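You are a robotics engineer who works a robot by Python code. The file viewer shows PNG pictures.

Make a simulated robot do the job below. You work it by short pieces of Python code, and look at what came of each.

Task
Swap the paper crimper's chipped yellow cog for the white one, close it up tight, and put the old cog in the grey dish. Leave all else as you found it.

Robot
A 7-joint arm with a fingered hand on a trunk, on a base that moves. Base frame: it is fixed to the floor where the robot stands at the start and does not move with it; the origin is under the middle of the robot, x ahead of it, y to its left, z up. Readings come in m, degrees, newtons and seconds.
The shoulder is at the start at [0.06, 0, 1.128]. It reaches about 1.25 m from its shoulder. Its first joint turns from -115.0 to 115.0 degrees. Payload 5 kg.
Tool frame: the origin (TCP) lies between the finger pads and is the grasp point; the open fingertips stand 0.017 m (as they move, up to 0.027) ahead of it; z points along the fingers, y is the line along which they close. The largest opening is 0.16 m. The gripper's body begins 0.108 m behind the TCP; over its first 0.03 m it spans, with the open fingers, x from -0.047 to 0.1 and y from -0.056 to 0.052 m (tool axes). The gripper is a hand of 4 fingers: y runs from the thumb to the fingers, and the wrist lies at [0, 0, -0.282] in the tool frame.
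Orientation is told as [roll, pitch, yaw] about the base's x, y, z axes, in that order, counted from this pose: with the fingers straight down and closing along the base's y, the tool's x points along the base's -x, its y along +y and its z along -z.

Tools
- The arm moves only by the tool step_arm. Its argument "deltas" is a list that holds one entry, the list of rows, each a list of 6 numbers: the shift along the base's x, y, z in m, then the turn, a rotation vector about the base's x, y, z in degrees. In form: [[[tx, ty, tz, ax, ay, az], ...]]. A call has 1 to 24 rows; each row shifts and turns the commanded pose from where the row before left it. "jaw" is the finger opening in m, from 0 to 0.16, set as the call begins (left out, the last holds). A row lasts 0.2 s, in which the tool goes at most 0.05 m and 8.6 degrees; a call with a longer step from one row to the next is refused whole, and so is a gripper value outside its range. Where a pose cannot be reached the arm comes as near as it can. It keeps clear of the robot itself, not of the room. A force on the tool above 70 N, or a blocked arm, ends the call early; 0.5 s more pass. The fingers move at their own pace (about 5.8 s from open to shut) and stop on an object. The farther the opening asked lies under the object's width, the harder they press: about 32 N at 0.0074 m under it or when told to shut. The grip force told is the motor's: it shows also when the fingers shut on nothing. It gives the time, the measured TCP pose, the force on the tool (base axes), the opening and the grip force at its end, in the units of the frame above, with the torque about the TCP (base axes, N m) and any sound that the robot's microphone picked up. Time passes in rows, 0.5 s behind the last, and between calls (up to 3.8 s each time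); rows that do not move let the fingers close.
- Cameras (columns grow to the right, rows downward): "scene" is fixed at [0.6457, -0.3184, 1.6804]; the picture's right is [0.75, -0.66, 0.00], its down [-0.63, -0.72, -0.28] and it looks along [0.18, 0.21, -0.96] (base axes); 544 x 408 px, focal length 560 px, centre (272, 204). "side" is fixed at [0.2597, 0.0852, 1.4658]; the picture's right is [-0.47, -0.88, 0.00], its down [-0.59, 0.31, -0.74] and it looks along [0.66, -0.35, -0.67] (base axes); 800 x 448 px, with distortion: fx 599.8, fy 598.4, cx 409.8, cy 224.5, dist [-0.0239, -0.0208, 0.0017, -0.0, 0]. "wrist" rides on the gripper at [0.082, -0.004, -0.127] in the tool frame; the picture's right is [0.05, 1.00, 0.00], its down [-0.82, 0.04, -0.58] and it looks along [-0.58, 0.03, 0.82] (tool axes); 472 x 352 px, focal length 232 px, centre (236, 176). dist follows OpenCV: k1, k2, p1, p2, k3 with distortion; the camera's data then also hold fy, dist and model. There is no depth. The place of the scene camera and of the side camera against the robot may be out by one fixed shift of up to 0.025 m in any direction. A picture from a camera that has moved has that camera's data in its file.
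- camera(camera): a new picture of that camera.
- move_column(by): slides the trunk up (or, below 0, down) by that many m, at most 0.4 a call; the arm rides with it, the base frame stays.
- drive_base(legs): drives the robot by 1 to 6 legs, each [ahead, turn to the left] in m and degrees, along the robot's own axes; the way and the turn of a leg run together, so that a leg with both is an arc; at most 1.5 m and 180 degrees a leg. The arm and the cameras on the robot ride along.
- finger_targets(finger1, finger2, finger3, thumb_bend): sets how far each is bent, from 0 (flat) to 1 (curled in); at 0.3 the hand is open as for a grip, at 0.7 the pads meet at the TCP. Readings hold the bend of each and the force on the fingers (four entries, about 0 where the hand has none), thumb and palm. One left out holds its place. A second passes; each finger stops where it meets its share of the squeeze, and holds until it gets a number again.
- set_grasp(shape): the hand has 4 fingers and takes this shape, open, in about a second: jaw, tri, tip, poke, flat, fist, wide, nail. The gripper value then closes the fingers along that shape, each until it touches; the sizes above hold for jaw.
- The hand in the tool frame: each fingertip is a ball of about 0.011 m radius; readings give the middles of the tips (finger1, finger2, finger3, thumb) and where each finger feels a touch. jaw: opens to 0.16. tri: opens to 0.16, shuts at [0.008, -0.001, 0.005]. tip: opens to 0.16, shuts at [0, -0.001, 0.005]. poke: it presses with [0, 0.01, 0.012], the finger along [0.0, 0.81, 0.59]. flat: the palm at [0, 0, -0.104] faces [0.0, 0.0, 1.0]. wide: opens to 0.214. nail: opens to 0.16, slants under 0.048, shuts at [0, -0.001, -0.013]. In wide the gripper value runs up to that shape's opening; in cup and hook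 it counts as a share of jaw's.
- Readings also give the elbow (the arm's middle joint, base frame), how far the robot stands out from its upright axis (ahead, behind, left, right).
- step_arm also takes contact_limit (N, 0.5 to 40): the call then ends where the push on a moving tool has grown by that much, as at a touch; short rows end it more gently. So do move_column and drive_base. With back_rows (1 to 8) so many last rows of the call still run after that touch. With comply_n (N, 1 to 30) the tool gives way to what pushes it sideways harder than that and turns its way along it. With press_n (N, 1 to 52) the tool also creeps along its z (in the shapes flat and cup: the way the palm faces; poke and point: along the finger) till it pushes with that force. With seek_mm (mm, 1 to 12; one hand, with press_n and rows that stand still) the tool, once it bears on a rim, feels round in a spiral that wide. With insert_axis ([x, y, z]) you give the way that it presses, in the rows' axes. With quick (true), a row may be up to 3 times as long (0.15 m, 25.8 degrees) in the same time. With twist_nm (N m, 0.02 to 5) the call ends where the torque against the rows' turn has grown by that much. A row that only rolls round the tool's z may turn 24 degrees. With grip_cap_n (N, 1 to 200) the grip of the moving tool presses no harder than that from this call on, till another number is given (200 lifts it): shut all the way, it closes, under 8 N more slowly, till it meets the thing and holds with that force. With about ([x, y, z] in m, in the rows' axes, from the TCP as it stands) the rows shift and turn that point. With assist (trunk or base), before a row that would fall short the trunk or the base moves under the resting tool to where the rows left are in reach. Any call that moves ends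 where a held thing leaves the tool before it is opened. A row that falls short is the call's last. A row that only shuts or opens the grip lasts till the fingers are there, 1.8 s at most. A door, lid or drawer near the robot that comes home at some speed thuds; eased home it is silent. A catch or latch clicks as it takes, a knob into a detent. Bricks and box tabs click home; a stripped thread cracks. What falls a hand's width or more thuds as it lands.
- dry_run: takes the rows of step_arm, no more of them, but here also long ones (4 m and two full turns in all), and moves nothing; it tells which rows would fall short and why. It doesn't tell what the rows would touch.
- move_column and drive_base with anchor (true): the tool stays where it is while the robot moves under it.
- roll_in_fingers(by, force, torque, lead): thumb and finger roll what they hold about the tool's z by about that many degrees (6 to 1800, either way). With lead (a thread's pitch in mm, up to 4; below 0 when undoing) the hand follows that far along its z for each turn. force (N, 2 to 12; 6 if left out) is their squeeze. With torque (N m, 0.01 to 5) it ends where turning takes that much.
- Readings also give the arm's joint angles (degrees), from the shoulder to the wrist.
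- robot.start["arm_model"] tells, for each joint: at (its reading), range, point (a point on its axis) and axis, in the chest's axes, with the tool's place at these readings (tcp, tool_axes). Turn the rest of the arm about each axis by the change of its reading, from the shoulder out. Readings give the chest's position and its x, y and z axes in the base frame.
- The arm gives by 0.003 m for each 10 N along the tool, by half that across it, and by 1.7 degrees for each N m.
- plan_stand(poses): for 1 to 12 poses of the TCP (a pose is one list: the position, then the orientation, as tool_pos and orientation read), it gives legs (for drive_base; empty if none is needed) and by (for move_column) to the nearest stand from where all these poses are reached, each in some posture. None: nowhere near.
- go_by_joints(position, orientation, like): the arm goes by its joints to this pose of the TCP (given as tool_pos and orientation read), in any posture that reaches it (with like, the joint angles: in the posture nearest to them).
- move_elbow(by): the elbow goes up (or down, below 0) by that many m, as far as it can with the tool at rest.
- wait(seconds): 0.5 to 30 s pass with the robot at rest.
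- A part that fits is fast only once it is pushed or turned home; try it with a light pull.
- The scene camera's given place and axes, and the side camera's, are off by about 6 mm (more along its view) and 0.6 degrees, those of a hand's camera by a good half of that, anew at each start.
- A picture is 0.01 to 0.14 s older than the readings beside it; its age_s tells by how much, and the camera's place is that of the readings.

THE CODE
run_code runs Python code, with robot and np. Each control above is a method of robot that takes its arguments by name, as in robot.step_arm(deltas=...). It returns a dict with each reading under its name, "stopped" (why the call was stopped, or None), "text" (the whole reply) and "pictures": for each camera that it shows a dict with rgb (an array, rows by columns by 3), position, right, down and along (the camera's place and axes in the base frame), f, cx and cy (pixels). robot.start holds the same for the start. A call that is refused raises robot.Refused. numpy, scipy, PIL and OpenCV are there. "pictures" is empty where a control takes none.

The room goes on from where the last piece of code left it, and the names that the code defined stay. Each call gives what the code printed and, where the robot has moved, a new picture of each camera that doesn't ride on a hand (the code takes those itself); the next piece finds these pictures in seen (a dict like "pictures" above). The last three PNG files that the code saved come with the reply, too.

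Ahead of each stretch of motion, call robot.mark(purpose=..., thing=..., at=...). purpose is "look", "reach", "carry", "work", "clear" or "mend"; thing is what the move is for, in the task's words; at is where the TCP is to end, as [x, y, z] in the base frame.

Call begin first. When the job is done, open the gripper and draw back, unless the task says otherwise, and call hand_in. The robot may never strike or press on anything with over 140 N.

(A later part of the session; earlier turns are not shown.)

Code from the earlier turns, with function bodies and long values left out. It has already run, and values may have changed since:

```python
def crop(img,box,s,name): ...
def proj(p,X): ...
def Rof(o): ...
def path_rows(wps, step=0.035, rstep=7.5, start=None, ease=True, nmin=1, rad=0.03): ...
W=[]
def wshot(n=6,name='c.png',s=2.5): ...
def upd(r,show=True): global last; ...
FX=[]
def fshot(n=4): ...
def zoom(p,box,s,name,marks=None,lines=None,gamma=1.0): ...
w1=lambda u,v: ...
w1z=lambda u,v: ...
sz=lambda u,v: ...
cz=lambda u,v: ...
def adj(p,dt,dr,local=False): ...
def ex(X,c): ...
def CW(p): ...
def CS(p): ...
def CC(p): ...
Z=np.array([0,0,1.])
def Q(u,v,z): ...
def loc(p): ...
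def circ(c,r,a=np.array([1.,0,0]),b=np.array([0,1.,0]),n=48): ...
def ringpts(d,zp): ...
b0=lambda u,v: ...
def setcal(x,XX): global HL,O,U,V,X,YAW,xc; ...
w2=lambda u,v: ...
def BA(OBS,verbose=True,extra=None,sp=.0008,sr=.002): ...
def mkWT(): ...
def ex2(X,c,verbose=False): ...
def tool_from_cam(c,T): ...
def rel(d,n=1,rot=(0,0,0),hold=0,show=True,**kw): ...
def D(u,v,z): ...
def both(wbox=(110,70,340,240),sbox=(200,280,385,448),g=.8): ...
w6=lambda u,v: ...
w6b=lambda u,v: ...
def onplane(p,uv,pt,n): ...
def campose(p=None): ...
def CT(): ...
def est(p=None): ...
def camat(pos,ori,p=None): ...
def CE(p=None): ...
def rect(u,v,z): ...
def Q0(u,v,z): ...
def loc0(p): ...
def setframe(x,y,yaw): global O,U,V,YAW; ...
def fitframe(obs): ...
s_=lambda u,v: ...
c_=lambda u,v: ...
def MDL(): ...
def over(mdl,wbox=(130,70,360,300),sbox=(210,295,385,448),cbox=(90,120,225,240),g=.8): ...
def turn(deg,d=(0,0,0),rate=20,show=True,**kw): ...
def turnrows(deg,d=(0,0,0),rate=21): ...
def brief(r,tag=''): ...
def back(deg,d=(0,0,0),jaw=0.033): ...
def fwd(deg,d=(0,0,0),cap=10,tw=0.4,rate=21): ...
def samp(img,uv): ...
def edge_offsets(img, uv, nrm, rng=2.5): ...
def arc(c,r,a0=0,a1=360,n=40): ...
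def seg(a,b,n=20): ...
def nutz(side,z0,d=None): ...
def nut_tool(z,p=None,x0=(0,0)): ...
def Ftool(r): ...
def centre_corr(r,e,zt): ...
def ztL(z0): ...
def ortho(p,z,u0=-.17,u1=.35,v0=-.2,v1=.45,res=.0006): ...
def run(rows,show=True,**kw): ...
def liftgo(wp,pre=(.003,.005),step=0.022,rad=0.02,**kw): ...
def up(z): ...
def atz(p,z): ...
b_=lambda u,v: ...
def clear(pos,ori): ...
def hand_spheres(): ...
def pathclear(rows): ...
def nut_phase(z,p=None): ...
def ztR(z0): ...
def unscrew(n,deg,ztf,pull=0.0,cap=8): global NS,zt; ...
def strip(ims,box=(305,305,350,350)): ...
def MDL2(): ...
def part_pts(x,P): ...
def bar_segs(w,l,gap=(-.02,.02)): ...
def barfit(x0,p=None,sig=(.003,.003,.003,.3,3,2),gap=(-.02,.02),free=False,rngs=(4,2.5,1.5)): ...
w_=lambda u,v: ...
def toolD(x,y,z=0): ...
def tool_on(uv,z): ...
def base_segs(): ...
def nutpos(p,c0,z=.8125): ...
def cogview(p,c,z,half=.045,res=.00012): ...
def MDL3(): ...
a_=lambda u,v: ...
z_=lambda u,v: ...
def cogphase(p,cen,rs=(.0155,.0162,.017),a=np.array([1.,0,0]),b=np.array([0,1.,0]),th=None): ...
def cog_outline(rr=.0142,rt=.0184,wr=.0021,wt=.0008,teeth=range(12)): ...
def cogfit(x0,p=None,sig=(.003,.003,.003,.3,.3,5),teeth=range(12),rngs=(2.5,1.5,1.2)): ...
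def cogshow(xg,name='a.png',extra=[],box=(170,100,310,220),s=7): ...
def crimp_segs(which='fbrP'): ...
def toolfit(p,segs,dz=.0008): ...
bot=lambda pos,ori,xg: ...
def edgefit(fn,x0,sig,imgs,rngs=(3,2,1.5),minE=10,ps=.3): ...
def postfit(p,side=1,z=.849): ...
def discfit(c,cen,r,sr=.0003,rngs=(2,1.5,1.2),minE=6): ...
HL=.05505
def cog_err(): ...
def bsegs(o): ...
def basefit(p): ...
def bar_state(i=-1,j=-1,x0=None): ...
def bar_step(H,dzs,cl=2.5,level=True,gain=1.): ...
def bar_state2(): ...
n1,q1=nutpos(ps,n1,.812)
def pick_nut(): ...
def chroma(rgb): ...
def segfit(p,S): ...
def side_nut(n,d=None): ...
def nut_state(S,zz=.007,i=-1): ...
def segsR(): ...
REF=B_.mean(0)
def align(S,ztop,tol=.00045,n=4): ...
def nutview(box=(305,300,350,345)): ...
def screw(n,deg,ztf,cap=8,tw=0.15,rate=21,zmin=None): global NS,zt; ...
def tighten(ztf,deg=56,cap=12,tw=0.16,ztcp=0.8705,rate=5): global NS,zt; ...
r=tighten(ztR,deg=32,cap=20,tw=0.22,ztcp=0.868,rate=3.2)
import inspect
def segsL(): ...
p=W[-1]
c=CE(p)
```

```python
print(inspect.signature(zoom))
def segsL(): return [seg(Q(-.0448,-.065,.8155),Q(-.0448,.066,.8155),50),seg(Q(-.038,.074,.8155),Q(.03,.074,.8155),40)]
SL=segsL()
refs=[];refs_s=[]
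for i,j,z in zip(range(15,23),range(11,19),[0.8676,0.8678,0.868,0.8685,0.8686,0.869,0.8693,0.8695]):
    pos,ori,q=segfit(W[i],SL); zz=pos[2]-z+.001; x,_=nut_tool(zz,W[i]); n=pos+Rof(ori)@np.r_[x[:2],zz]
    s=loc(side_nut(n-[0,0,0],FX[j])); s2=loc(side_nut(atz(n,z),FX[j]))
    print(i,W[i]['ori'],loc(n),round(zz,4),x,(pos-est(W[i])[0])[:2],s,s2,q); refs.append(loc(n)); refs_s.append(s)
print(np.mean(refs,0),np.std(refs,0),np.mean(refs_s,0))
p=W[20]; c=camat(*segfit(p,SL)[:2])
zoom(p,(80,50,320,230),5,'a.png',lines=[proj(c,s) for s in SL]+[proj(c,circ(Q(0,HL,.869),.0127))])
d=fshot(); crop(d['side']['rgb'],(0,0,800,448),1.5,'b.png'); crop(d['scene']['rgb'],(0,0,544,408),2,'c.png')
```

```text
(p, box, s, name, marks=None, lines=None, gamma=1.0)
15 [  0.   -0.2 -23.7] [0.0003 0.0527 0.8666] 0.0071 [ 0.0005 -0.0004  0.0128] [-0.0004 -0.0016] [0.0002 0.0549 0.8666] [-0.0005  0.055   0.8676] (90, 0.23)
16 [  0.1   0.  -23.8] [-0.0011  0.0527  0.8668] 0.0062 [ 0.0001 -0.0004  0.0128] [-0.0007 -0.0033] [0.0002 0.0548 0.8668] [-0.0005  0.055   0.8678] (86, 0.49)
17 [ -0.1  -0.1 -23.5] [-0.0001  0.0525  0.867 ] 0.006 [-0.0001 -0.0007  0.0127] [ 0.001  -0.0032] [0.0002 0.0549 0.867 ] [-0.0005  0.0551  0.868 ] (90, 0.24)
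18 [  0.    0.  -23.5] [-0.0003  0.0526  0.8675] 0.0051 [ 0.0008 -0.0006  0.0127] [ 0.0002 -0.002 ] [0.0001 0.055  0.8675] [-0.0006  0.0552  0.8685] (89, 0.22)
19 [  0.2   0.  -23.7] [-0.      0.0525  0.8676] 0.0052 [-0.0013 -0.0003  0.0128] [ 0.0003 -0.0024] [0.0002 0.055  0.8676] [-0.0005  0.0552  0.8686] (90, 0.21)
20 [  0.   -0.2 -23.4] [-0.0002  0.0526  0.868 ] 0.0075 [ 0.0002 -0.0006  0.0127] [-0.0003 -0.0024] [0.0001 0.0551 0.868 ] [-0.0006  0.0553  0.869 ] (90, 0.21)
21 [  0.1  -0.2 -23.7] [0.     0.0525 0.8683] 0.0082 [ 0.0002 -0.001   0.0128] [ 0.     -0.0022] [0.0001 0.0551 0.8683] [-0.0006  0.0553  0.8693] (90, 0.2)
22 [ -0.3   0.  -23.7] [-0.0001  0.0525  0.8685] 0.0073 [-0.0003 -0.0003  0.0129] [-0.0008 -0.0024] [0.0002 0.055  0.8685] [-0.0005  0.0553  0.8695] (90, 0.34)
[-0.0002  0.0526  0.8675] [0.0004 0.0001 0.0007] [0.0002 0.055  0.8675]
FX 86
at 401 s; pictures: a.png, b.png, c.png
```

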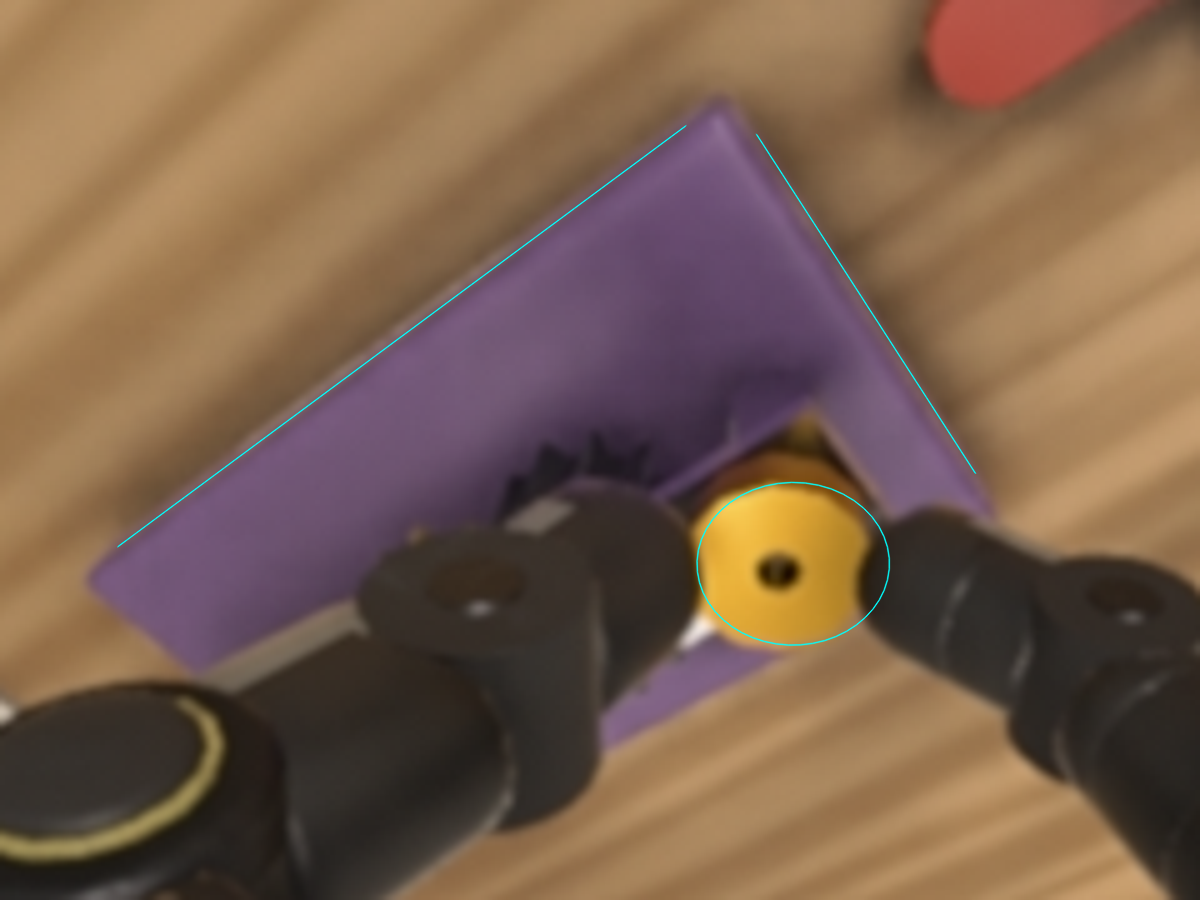

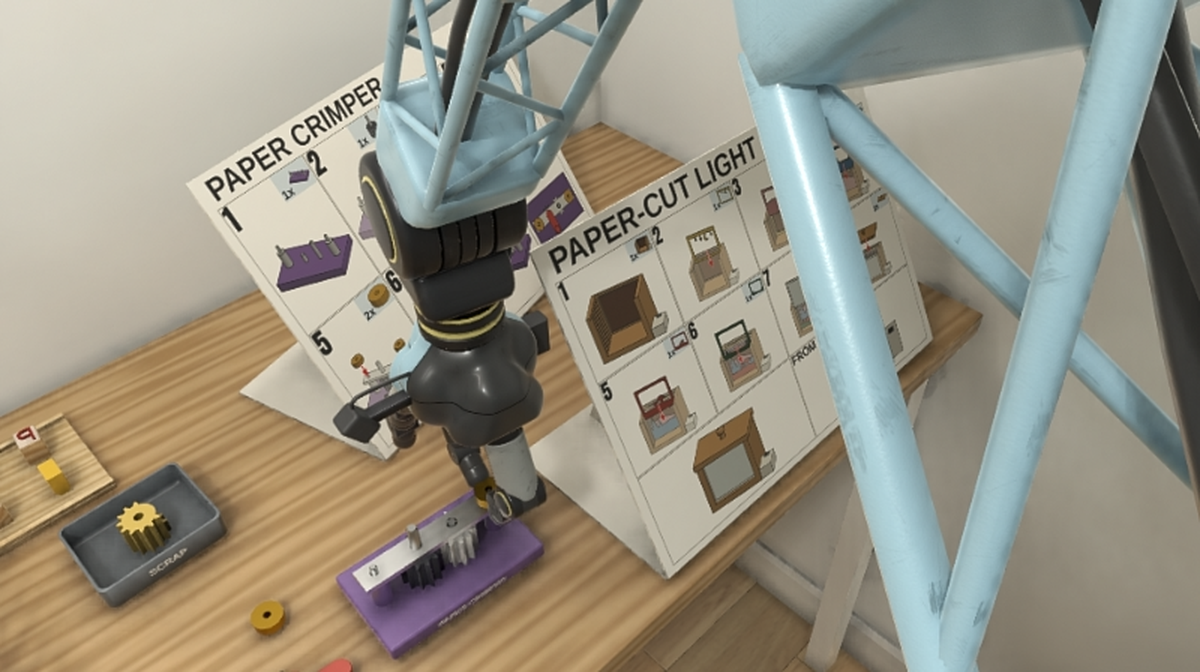

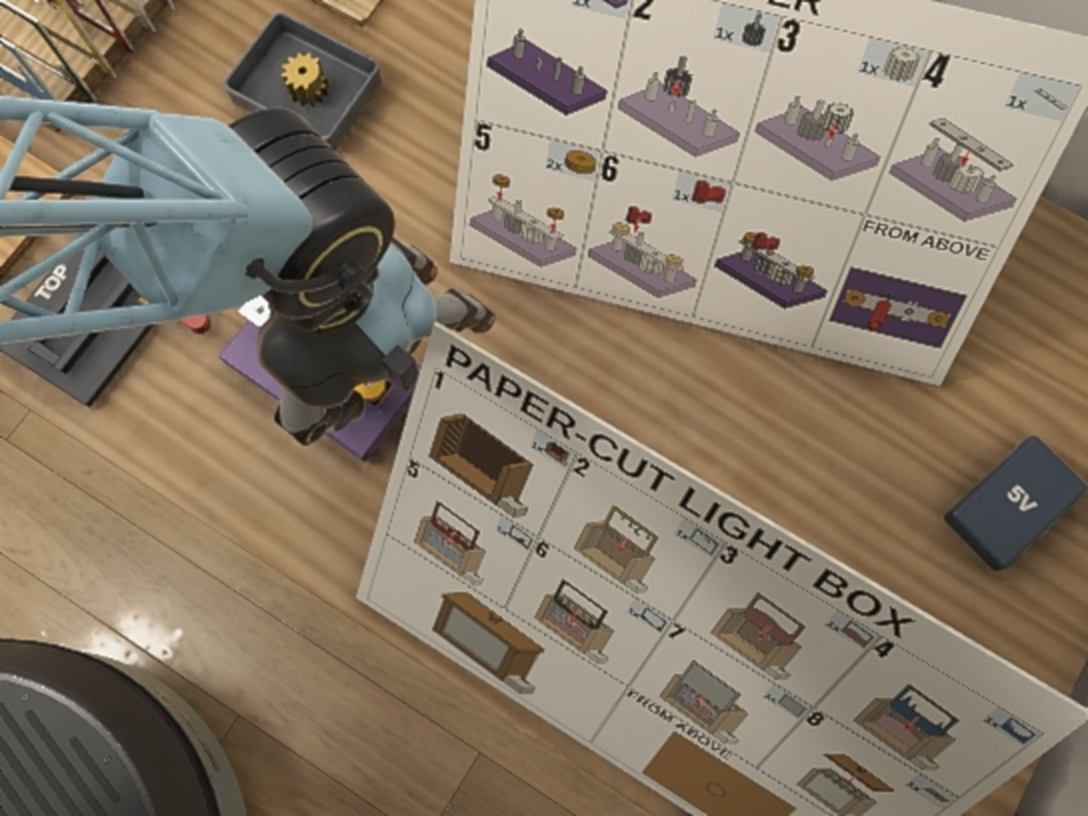

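```python
def segsL(): return [seg(Q(-.0448,-.065,.8155),Q(-.0448,.066,.8155),50),seg(Q(-.038,.074,.802),Q(.03,.074,.802),40)]
SL=segsL(); refs=[]
for i,j,z in zip(range(15,23),range(11,19),[0.8676,0.8678,0.868,0.8685,0.8686,0.869,0.8693,0.8695]):
    pos,ori,q=segfit(W[i],SL); zz=pos[2]-z+.001; x,_=nut_tool(zz,W[i]); n=pos+Rof(ori)@np.r_[x[:2],zz]
    print(i,loc(n),q); refs.append(loc(n))
REF_R=REF.copy(); REF=np.median(refs,0); print(REF)
c=CS(FX[-1]['side']); zoom(c,(160,300,380,448),5,'a.png',lines=[proj(c,m) for m in MDL2()]+[proj(c,circ(atz(n1,.8115),.0127))])
wshot(name=None); p0,o0=est()
wp=[(atz(p0,.915),[0,0,o0[2]]),(Q(0.01,0.05,.92),[0,0,-45]),(atz(n1,.895),[0,0,0]),(atz(n1,.828),[0,0,0])]
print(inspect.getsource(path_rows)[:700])
rows=[[0]*6,[0,0,.003,0,0,0],[0,0,.006,0,0,0]]+path_rows(wp,step=.025,rstep=7.5,rad=.025,start=(p0+Z*.009,o0))
print(len(rows),pathclear(rows))
```

```text
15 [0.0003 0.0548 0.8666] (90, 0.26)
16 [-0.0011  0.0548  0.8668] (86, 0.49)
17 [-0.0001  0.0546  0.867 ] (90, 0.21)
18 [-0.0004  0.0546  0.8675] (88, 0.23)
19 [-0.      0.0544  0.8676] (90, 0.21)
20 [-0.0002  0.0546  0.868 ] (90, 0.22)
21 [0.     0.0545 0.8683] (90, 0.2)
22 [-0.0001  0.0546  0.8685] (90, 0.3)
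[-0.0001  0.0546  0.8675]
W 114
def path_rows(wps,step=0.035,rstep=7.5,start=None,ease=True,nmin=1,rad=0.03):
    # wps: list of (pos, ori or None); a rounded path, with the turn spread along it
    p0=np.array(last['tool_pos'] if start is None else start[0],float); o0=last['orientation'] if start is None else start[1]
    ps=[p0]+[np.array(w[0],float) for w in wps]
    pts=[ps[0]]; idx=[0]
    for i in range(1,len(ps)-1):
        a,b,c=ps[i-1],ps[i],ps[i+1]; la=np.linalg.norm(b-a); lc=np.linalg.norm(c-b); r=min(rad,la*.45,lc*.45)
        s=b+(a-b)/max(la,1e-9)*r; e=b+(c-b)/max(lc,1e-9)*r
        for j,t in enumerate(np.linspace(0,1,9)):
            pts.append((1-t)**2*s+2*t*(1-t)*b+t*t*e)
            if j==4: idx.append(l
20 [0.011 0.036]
at 401 s; pictures: a.png
```

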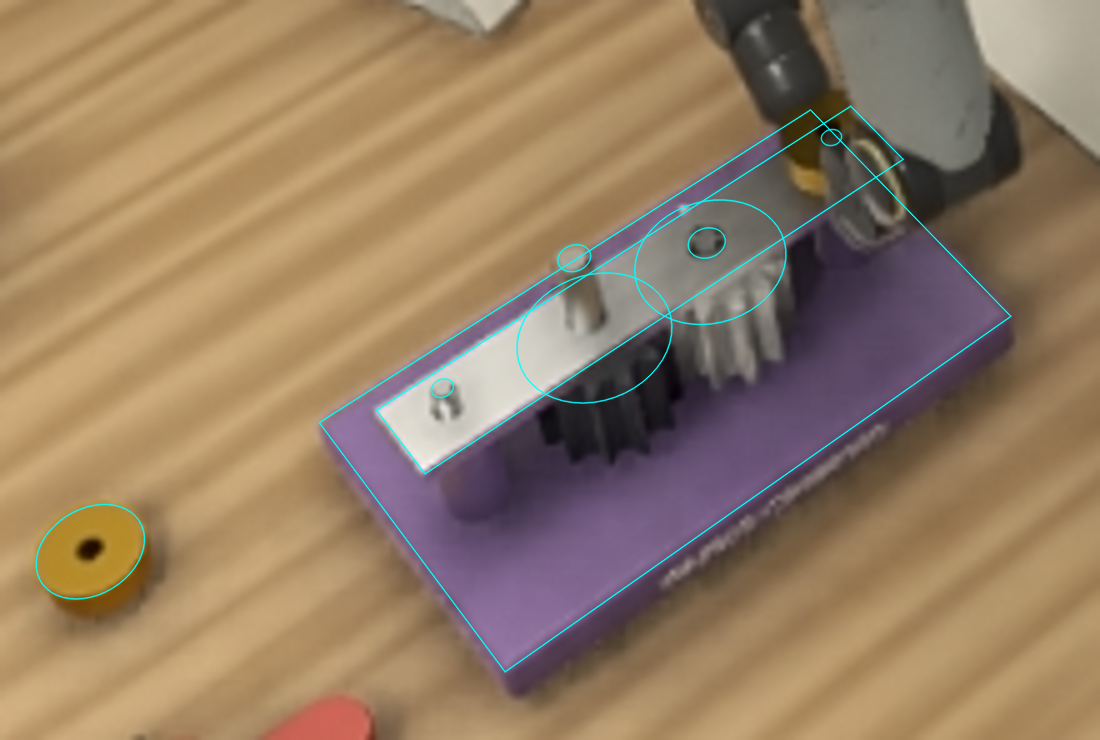

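```python
robot.mark(purpose='clear',thing='right nut',at=(p0+Z*.009).tolist())
r=run(rows[:3],jaw=0.036)
if not r['stopped']:
    robot.mark(purpose='reach',thing='left nut',at=atz(n1,.8187).tolist())
    r=run(rows[3:])
wshot(); e=est(); print(e,nut_tool(e[0][2]-.8115))
```

```text
t 403.0 pos [0.7135, -0.0337, 0.8773] ori [-0.1, -0.1, -81.8] F [-0.3, 0.8, 0.1] T [0.01, -0.01, -0.02] w 0.0362 g 0.0 ff [0.1, 0.0, 0.0, 0.0, 0.0, 0.0] stop None
t 406.9 pos [0.7181, 0.1587, 0.8291] ori [0.1, -0.1, -0.4] F [0.0, 0.9, 0.8] T [0.0, -0.02, 0.02] w 0.0362 g 0.1 ff [0.0, 0.0, 0.0, 0.0, 0.0, 0.0] stop None
W 115
(array([0.7181, 0.1586, 0.8288]), array([ 0.0547, -0.0632, -0.3633])) (array([-0.0023,  0.0021,  0.0127]), (28, 0.14))
at 407 s; pictures: scene, side, c.png
```

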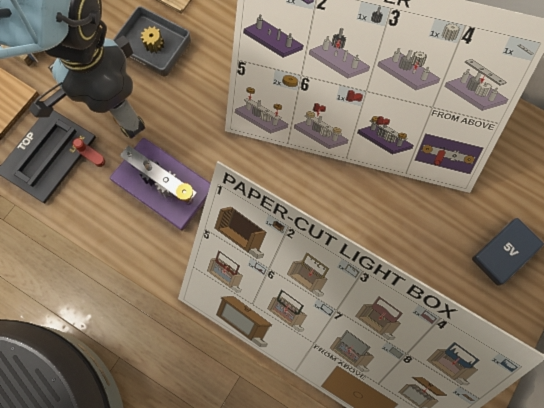

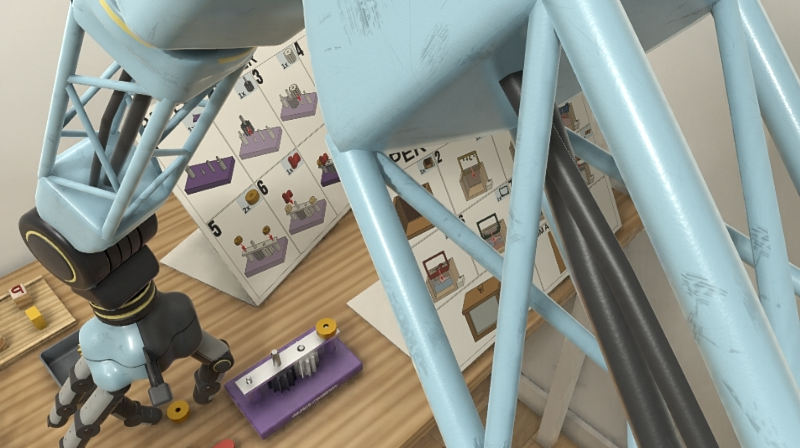

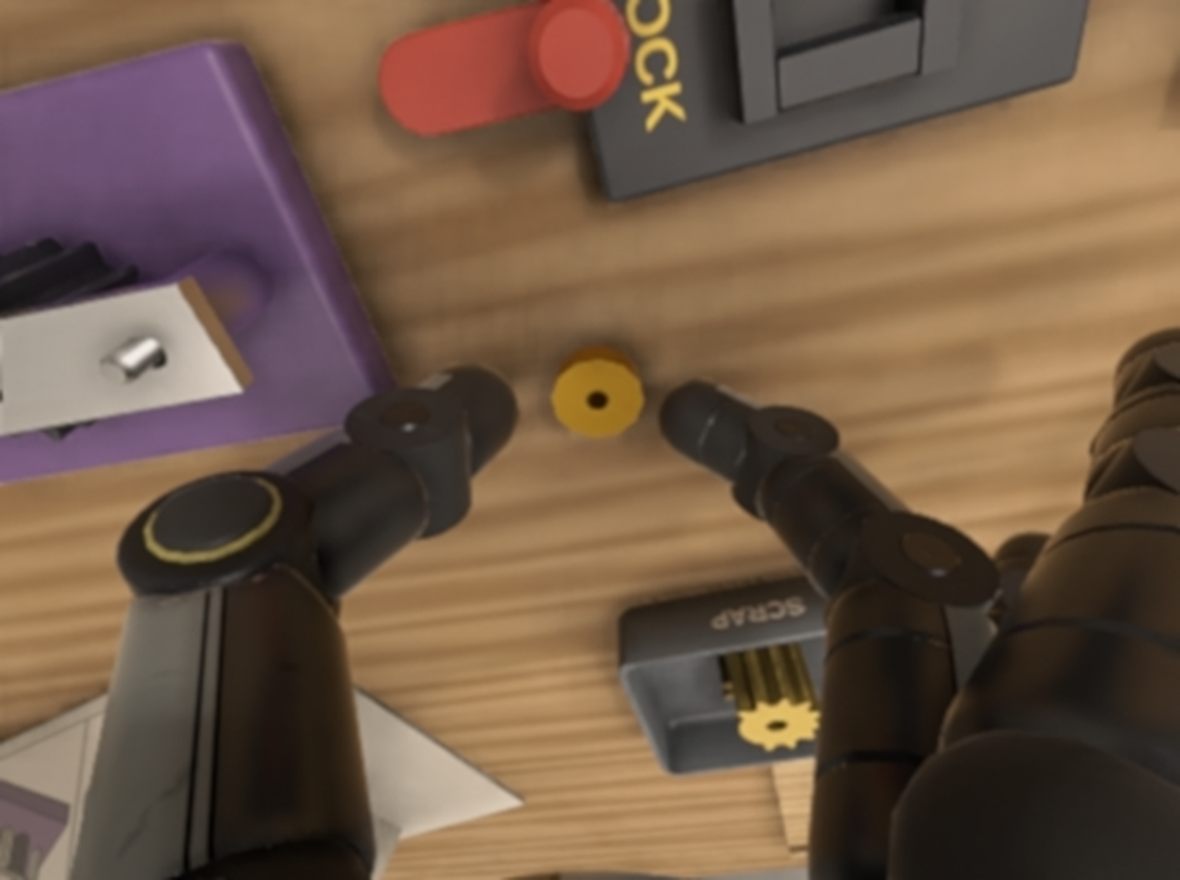

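```python
fshot(); pick_nut()
```

```text
FX 87
t 408.4 pos [0.7192, 0.1626, 0.8194] ori [0.0, -0.1, -0.4] F [0.3, 0.3, 0.6] T [-0.01, 0.01, 0.01] w 0.0332 g 0.0 ff [0.1, 0.0, 0.0, 0.0, 0.5, 0.0] stop stopped in row 4: the force on the tool changed by as much as was asked; the commanded pose now lies on the row's line, as far along as the tool got
    {'touch': [None, None, None, [0.0013, -0.0316, 0.0191]], 'stopped in row 4': "the force on the tool changed by as much as was asked; the commanded pose now lies on the row's line, as far along as the tool got"}
W 116
(array([0.7195, 0.1622, 0.8189]), array([ 0.0853, -0.1504, -0.3772])) [-0.0017 -0.0006  0.0128] (28, 0.15)
t 409.6 pos [0.7204, 0.1628, 0.8183] ori [0.0, -0.1, -0.4] F [0.8, -1.3, 1.7] T [-0.06, 0.01, 0.01] w 0.0228 g 7.9 ff [0.0, 5.9, 0.0, 0.0, 6.2, 0.1] stop None
    {'mean force': [-0.36, -0.4, 1.14], 'touch': [None, [-0.001, 0.0124, 0.0062], None, [-0.0003, -0.0159, 0.0089]]}
W 117
(array([0.7199, 0.1634, 0.8182]), array([ 0.0752, -0.0612, -0.3776])) (array([-0.0007, -0.0013,  0.0127]), (28, 0.21)) [[0.0301, 0.1175, -0.0079], [-0.0004, 0.0201, 0.0056], [-0.0292, 0.1191, -0.0103], [0.0009, -0.0245, 0.004]]
at 410 s; pictures: scene, side, a.png
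```

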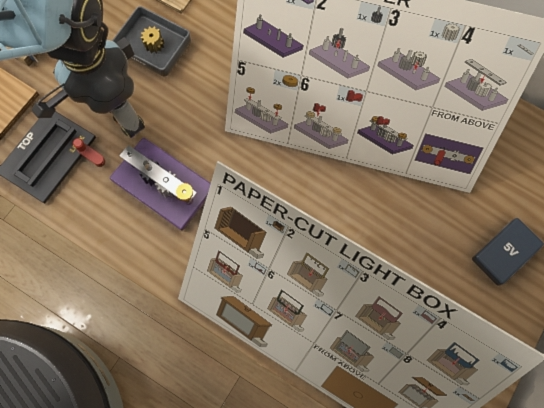

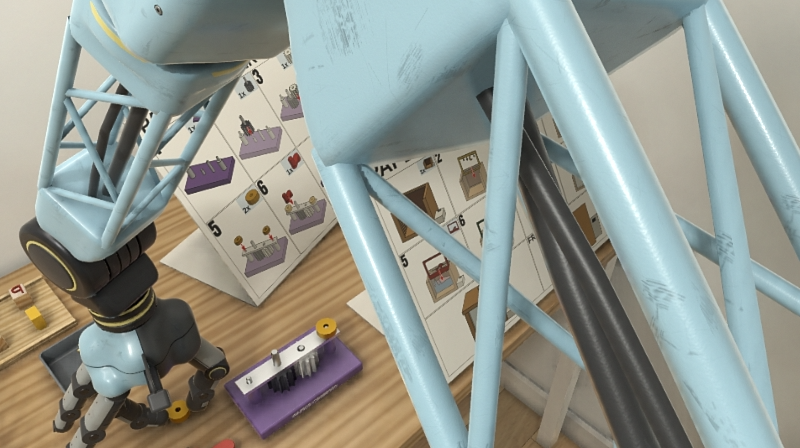

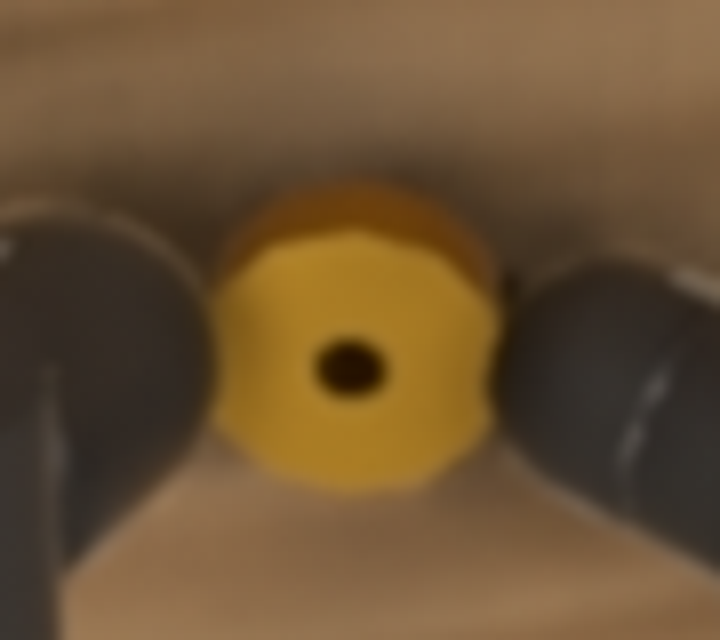

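```python
robot.mark(purpose='carry',thing='left nut',at=Q(0,HL,.8765).tolist())
tg=Q(0,HL+.0012,.886)
wp=[(up(.90),[0,0,-4]),(atz(tg,.905),[0,0,-24]),(tg,[0,0,-24])]
r=liftgo(wp)
wshot(); fshot(); d,zn=nut_state(SL)
c=CS(FX[-1]['side']); zoom(c,(200,330,320,420),8,'a.png',lines=[proj(c,circ(Q(0,HL,zn),.0127))])
zoom(W[-1],(190,120,280,200),8,'b.png')
```

```text
t 412.6 pos [0.6884, 0.0761, 0.886] ori [-0.3, 0.1, -24.0] F [-0.1, 0.6, 0.4] T [0.04, 0.03, 0.01] w 0.0227 g 8.1 ff [0.0, 6.6, 0.0, 0.1, 6.0, 0.1] stop None
    {'touch': [None, [-0.0003, 0.0115, 0.0063], None, [-0.0013, -0.014, 0.0066]]}
W 118
FX 88
nut [0.0008 0.0544 0.8789] err [ 0.0009 -0.0001] inhand [-0.0009 -0.0014  0.0129] side [0.0011 0.0542 0.8789] (90, 0.16)
at 413 s; pictures: scene, side, c.png, a.png, b.png
```

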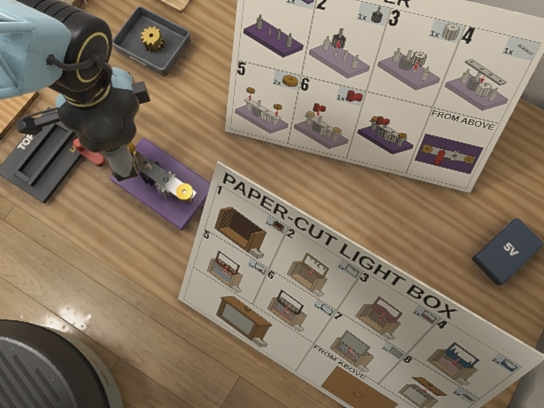

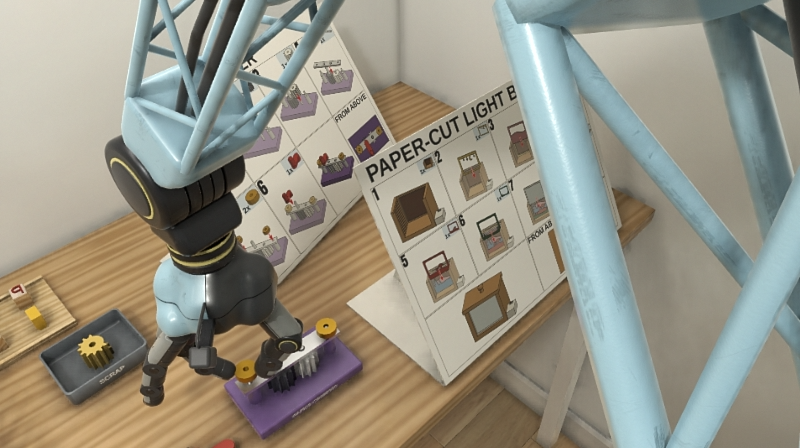

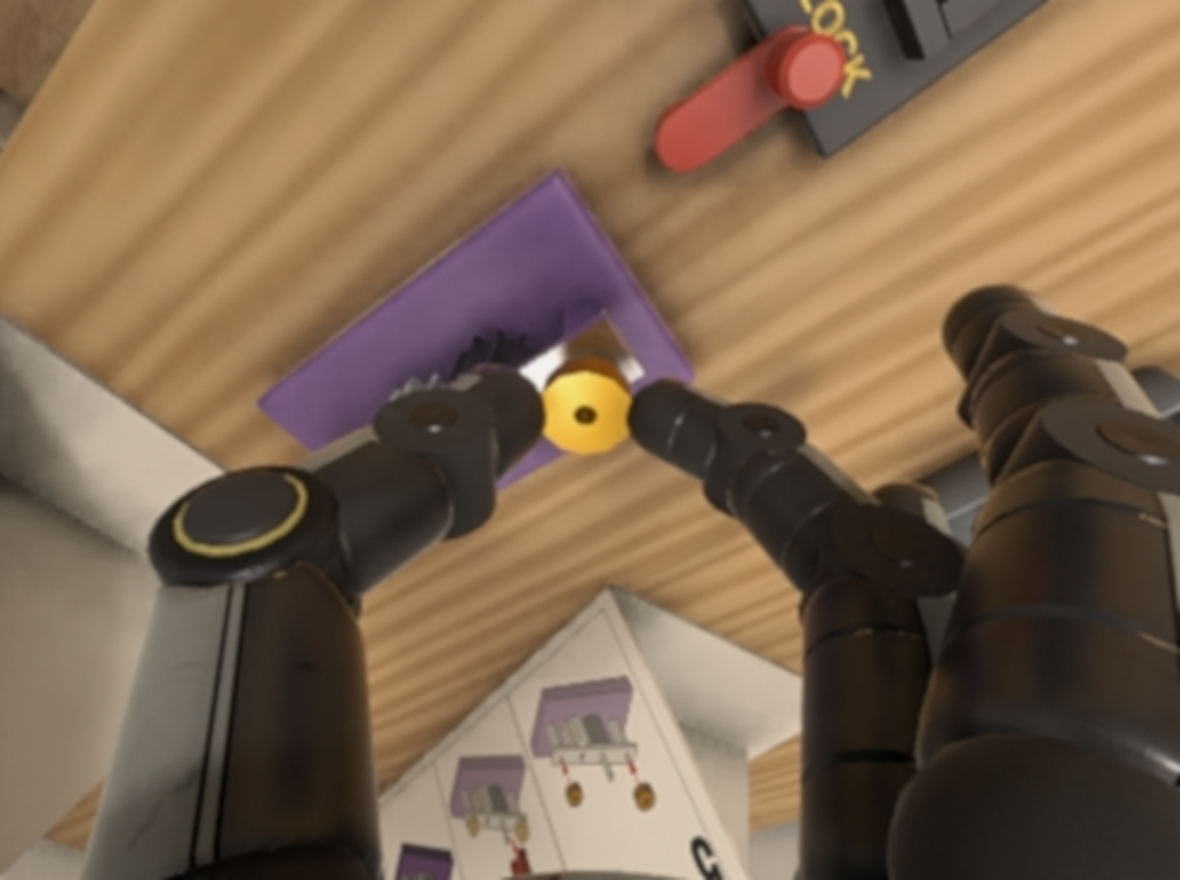

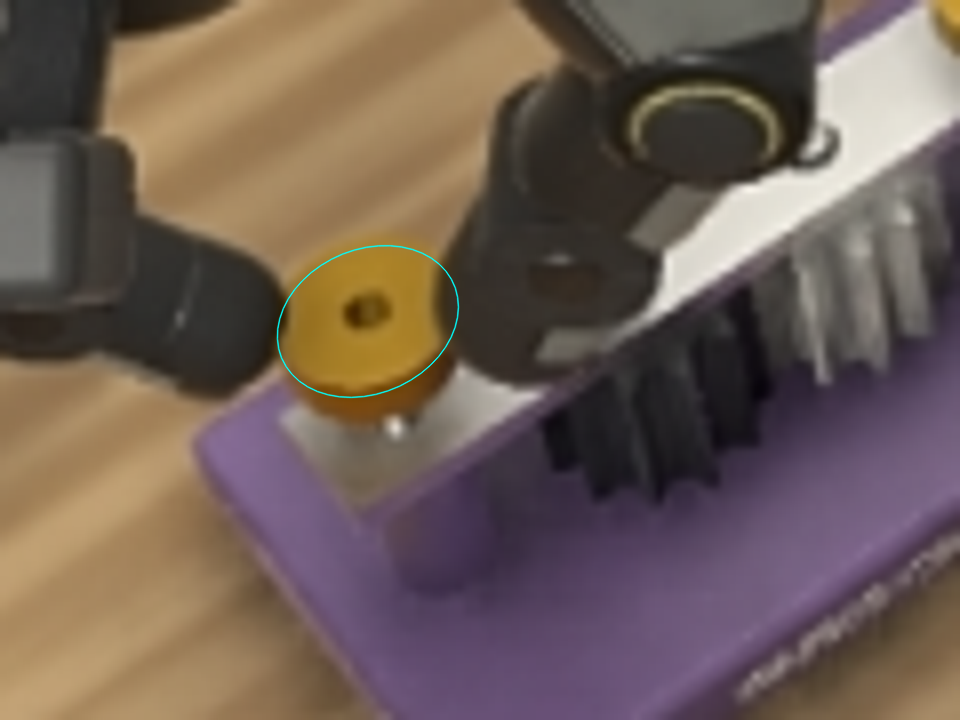

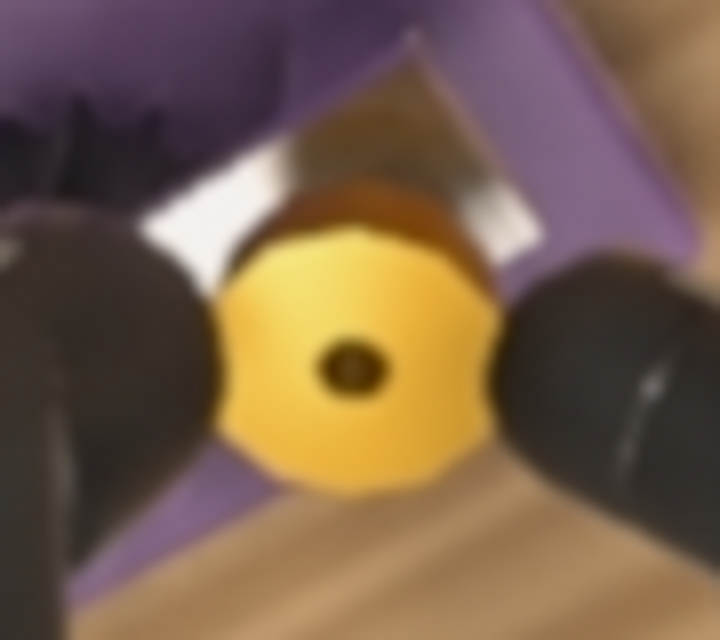

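```python
REF=np.array([-.0001,.0548,.8675])
d,zn=align(SL,.8745,tol=.0005,n=3)
c=CS(FX[-1]['side']); zoom(c,(200,330,320,420),8,'a.png',lines=[proj(c,circ(Q(0,HL,zn),.0127))])
```

```text
nut [0.0008 0.0544 0.8789] err [ 0.0009 -0.0004] inhand [-0.0009 -0.0014  0.0129] side [0.0011 0.0542 0.8789] (90, 0.16)
t 413.2 pos [0.6866, 0.074, 0.884] ori [-0.3, 0.1, -24.0] F [-0.5, -0.4, 0.4] T [0.02, -0.01, 0.03] w 0.0227 g 8.0 ff [0.0, 6.6, 0.0, 0.1, 6.0, 0.1] stop None
    {'touch': [None, [-0.0006, 0.0119, 0.0059], None, [-0.0003, -0.0139, 0.0077]]}
W 119
FX 89
nut [0.0006 0.0546 0.8766] err [ 0.0007 -0.0002] inhand [-0.0009 -0.0014  0.0129] side [0.001  0.0545 0.8766] (90, 0.19)
t 413.8 pos [0.6854, 0.0751, 0.8817] ori [-0.3, 0.1, -24.0] F [0.0, -0.1, 0.2] T [-0.01, 0.01, 0.01] w 0.0227 g 8.4 ff [0.0, 6.6, 0.1, 0.0, 6.0, 0.1] stop None
    {'touch': [None, [-0.0011, 0.0117, 0.0065], None, [-0.0005, -0.014, 0.0075]]}
W 120
FX 90
nut [-0.0002  0.0542  0.8747] err [-0.0001 -0.0006] inhand [-0.0009 -0.0014  0.0129] side [0.0004 0.0544 0.8747] (90, 0.16)
t 414.4 pos [0.6864, 0.0758, 0.882] ori [-0.3, 0.1, -24.0] F [0.2, 0.3, -0.5] T [-0.01, 0.02, 0.0] w 0.0227 g 8.1 ff [0.1, 6.6, 0.0, 0.1, 6.2, 0.1] stop None
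    {'touch': [None, [-0.0013, 0.0118, 0.0061], None, [-0.0003, -0.0136, 0.007]]}
W 121
FX 91
nut [-0.0003  0.0558  0.8753] err [-0.0002  0.001 ] inhand [-0.0009 -0.0014  0.0129] side [-0.0005  0.056   0.8753] (90, 0.17)
at 414 s; pictures: scene, side, a.png
```

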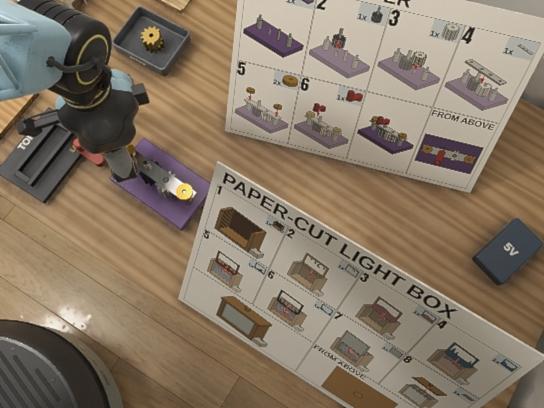

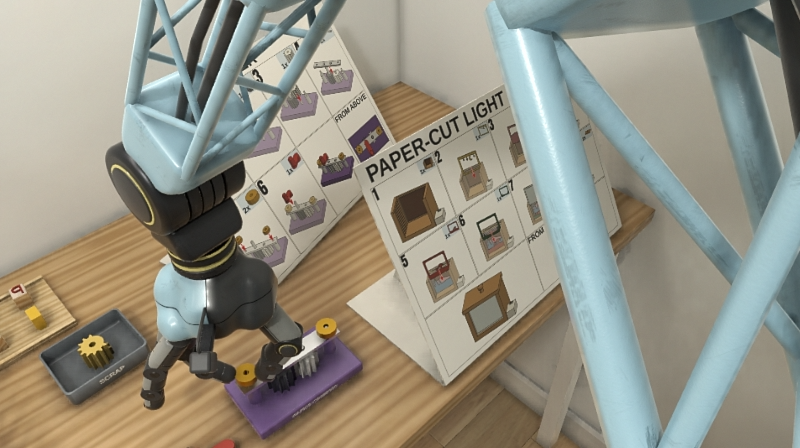

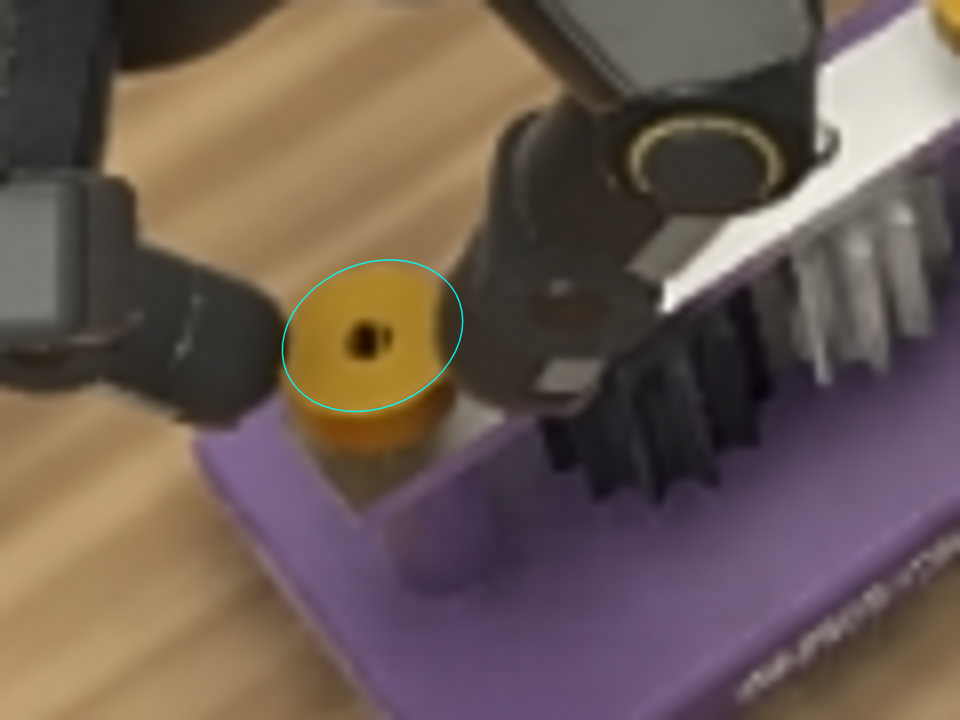

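```python
d=D(.0002,-.00075,-.002)
r=upd(robot.step_arm(deltas=[[[*d,0,0,0]]],contact_limit=2.5)); wshot(name=None); fshot(); d,zn=nut_state(SL)
if np.linalg.norm(d)<.0007 and not r['stopped']:
    d=d*.6; d[2]=-.002
    r=upd(robot.step_arm(deltas=[[[*d,0,0,0]]],contact_limit=2.5)); wshot(name=None); fshot(); d,zn=nut_state(SL)
c=CS(FX[-1]['side']); zoom(c,(200,330,320,420),8,'a.png',lines=[proj(c,circ(Q(0,HL,zn),.0127))]);zoom(W[-1],(190,120,280,200),8,'b.png')
```

```text
t 415.0 pos [0.6866, 0.0734, 0.8801] ori [-0.3, 0.1, -24.0] F [-1.0, 0.2, -0.2] T [0.02, 0.01, -0.02] w 0.0227 g 8.1 ff [0.0, 6.6, 0.1, 0.1, 5.9, 0.0] stop None
    {'touch': [None, [-0.0007, 0.0117, 0.0061], None, [-0.0007, -0.0145, 0.0069]]}
W 122
FX 92
nut [-0.0002  0.0537  0.8728] err [-0.0001 -0.0011] inhand [-0.0009 -0.0014  0.0129] side [0.0001 0.054  0.8728] (90, 0.22)
at 415 s; pictures: scene, side, a.png, b.png
```

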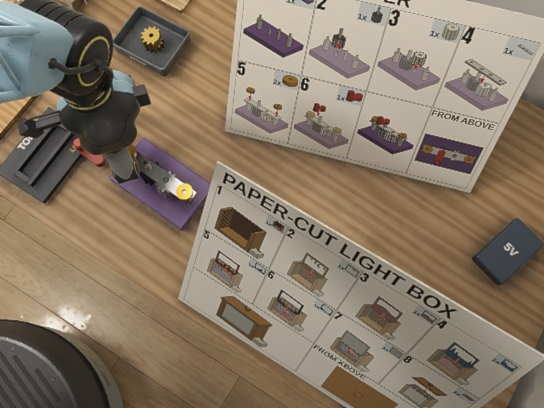

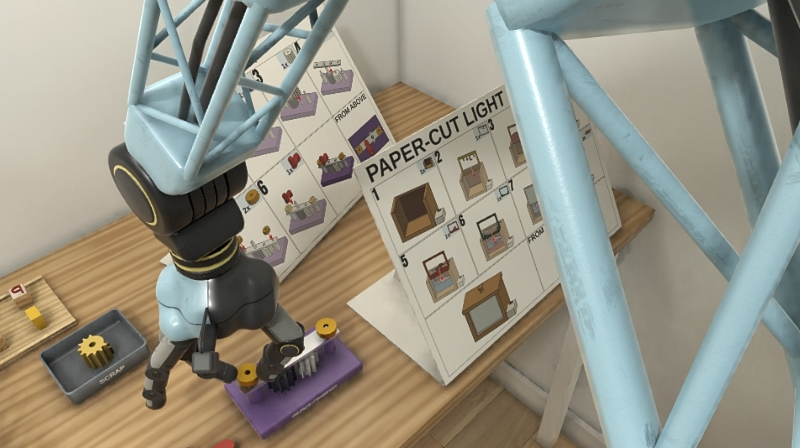

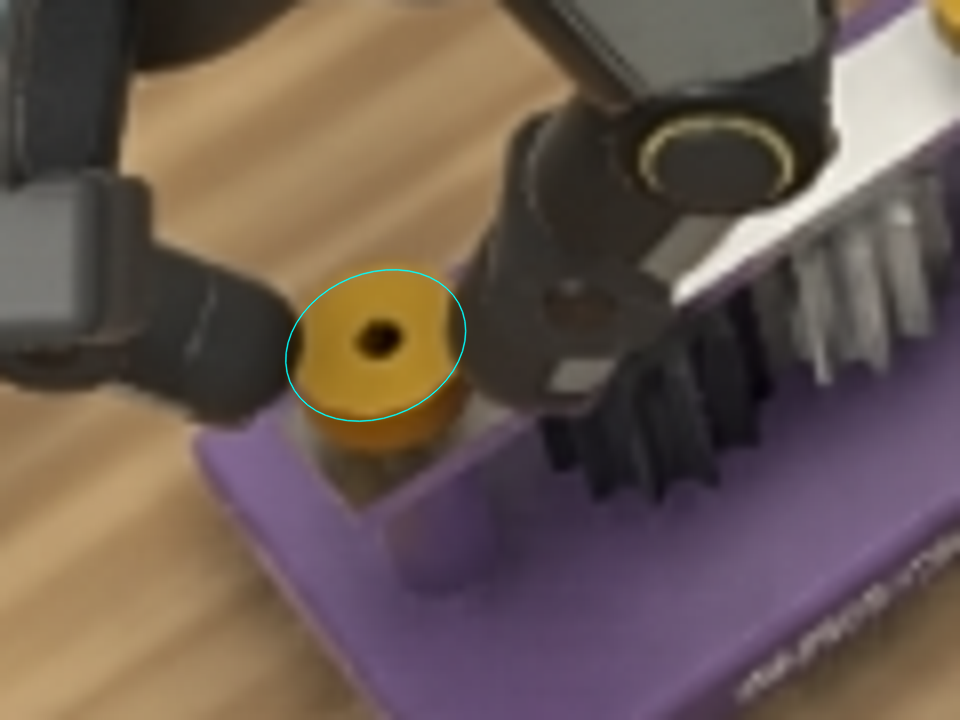

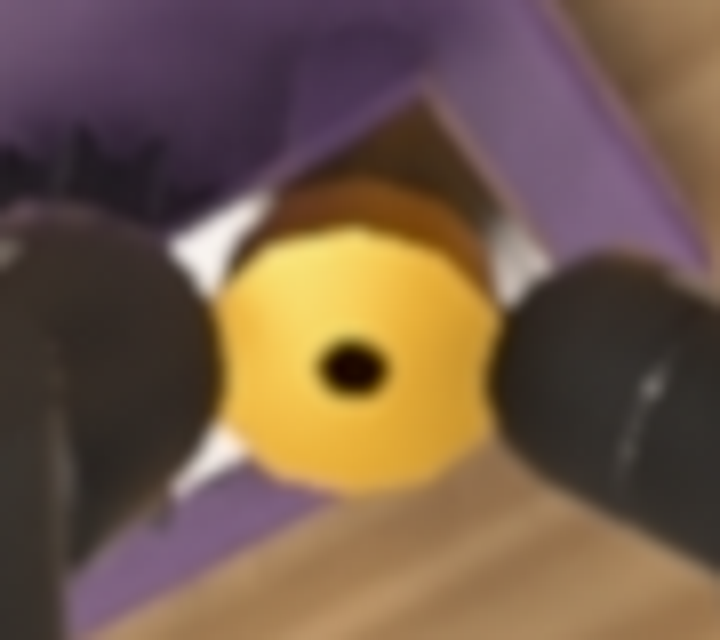

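```python
d=D(0,.0004,-.0007)
r=upd(robot.step_arm(deltas=[[[*d,0,0,0]]],contact_limit=2.5)); wshot(name=None); fshot(); d,zn=nut_state(SL)
zoom(W[-1],(190,120,280,200),8,'b.png')
```

```text
t 415.6 pos [0.6873, 0.075, 0.8792] ori [-0.3, 0.1, -24.0] F [0.4, 0.4, -0.9] T [0.05, -0.03, 0.03] w 0.0227 g 8.5 ff [0.0, 6.6, 0.0, 0.0, 5.9, 0.1] stop None
    {'touch': [None, [-0.0007, 0.012, 0.0062], None, [-0.001, -0.0142, 0.0075]]}
W 123
FX 93
nut [-0.0003  0.0539  0.8719] err [-0.0002 -0.0009] inhand [-0.0009 -0.0014  0.0129] side [-0.0004  0.0541  0.8719] (90, 0.22)
at 416 s; pictures: scene, side, b.png
```

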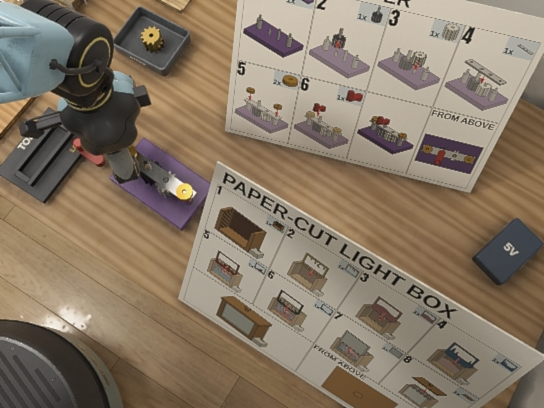

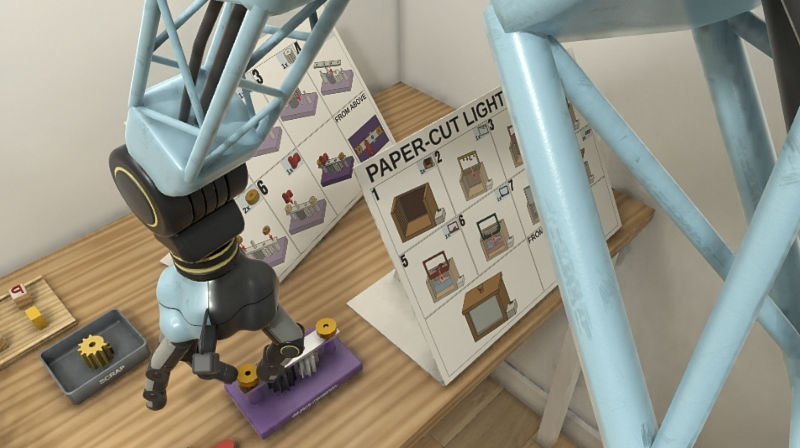

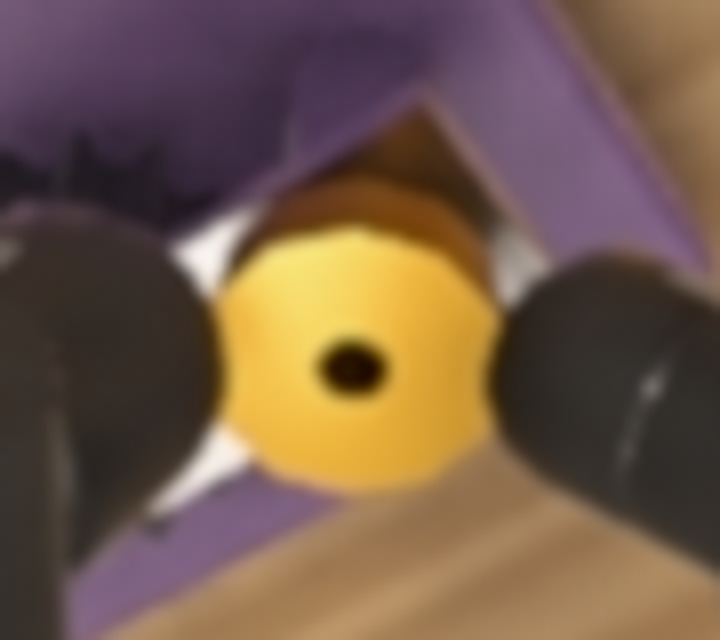

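```python
d=D(0.0002,.0005,-.0015)
r=upd(robot.step_arm(deltas=[[[*d,0,0,0]]],contact_limit=2.5)); wshot(name=None); fshot(); d,zn=nut_state(SL)
zoom(W[-1],(190,120,280,200),8,'b.png')
```

```text
t 416.3 pos [0.6876, 0.0734, 0.8779] ori [-0.3, 0.1, -24.0] F [-0.1, 0.8, 0.0] T [-0.01, 0.01, -0.02] w 0.0227 g 8.1 ff [0.0, 6.3, 0.0, 0.1, 5.2, 0.0] stop None
    {'touch': [None, [0.0005, 0.0122, 0.0059], None, [-0.0015, -0.0149, 0.0081]]}
W 124
FX 94
nut [-0.0001  0.054   0.8705] err [ 0.     -0.0008] inhand [-0.0007 -0.0014  0.0127] side [-0.0002  0.0543  0.8705] (90, 0.18)
at 416 s; pictures: scene, side, b.png
```

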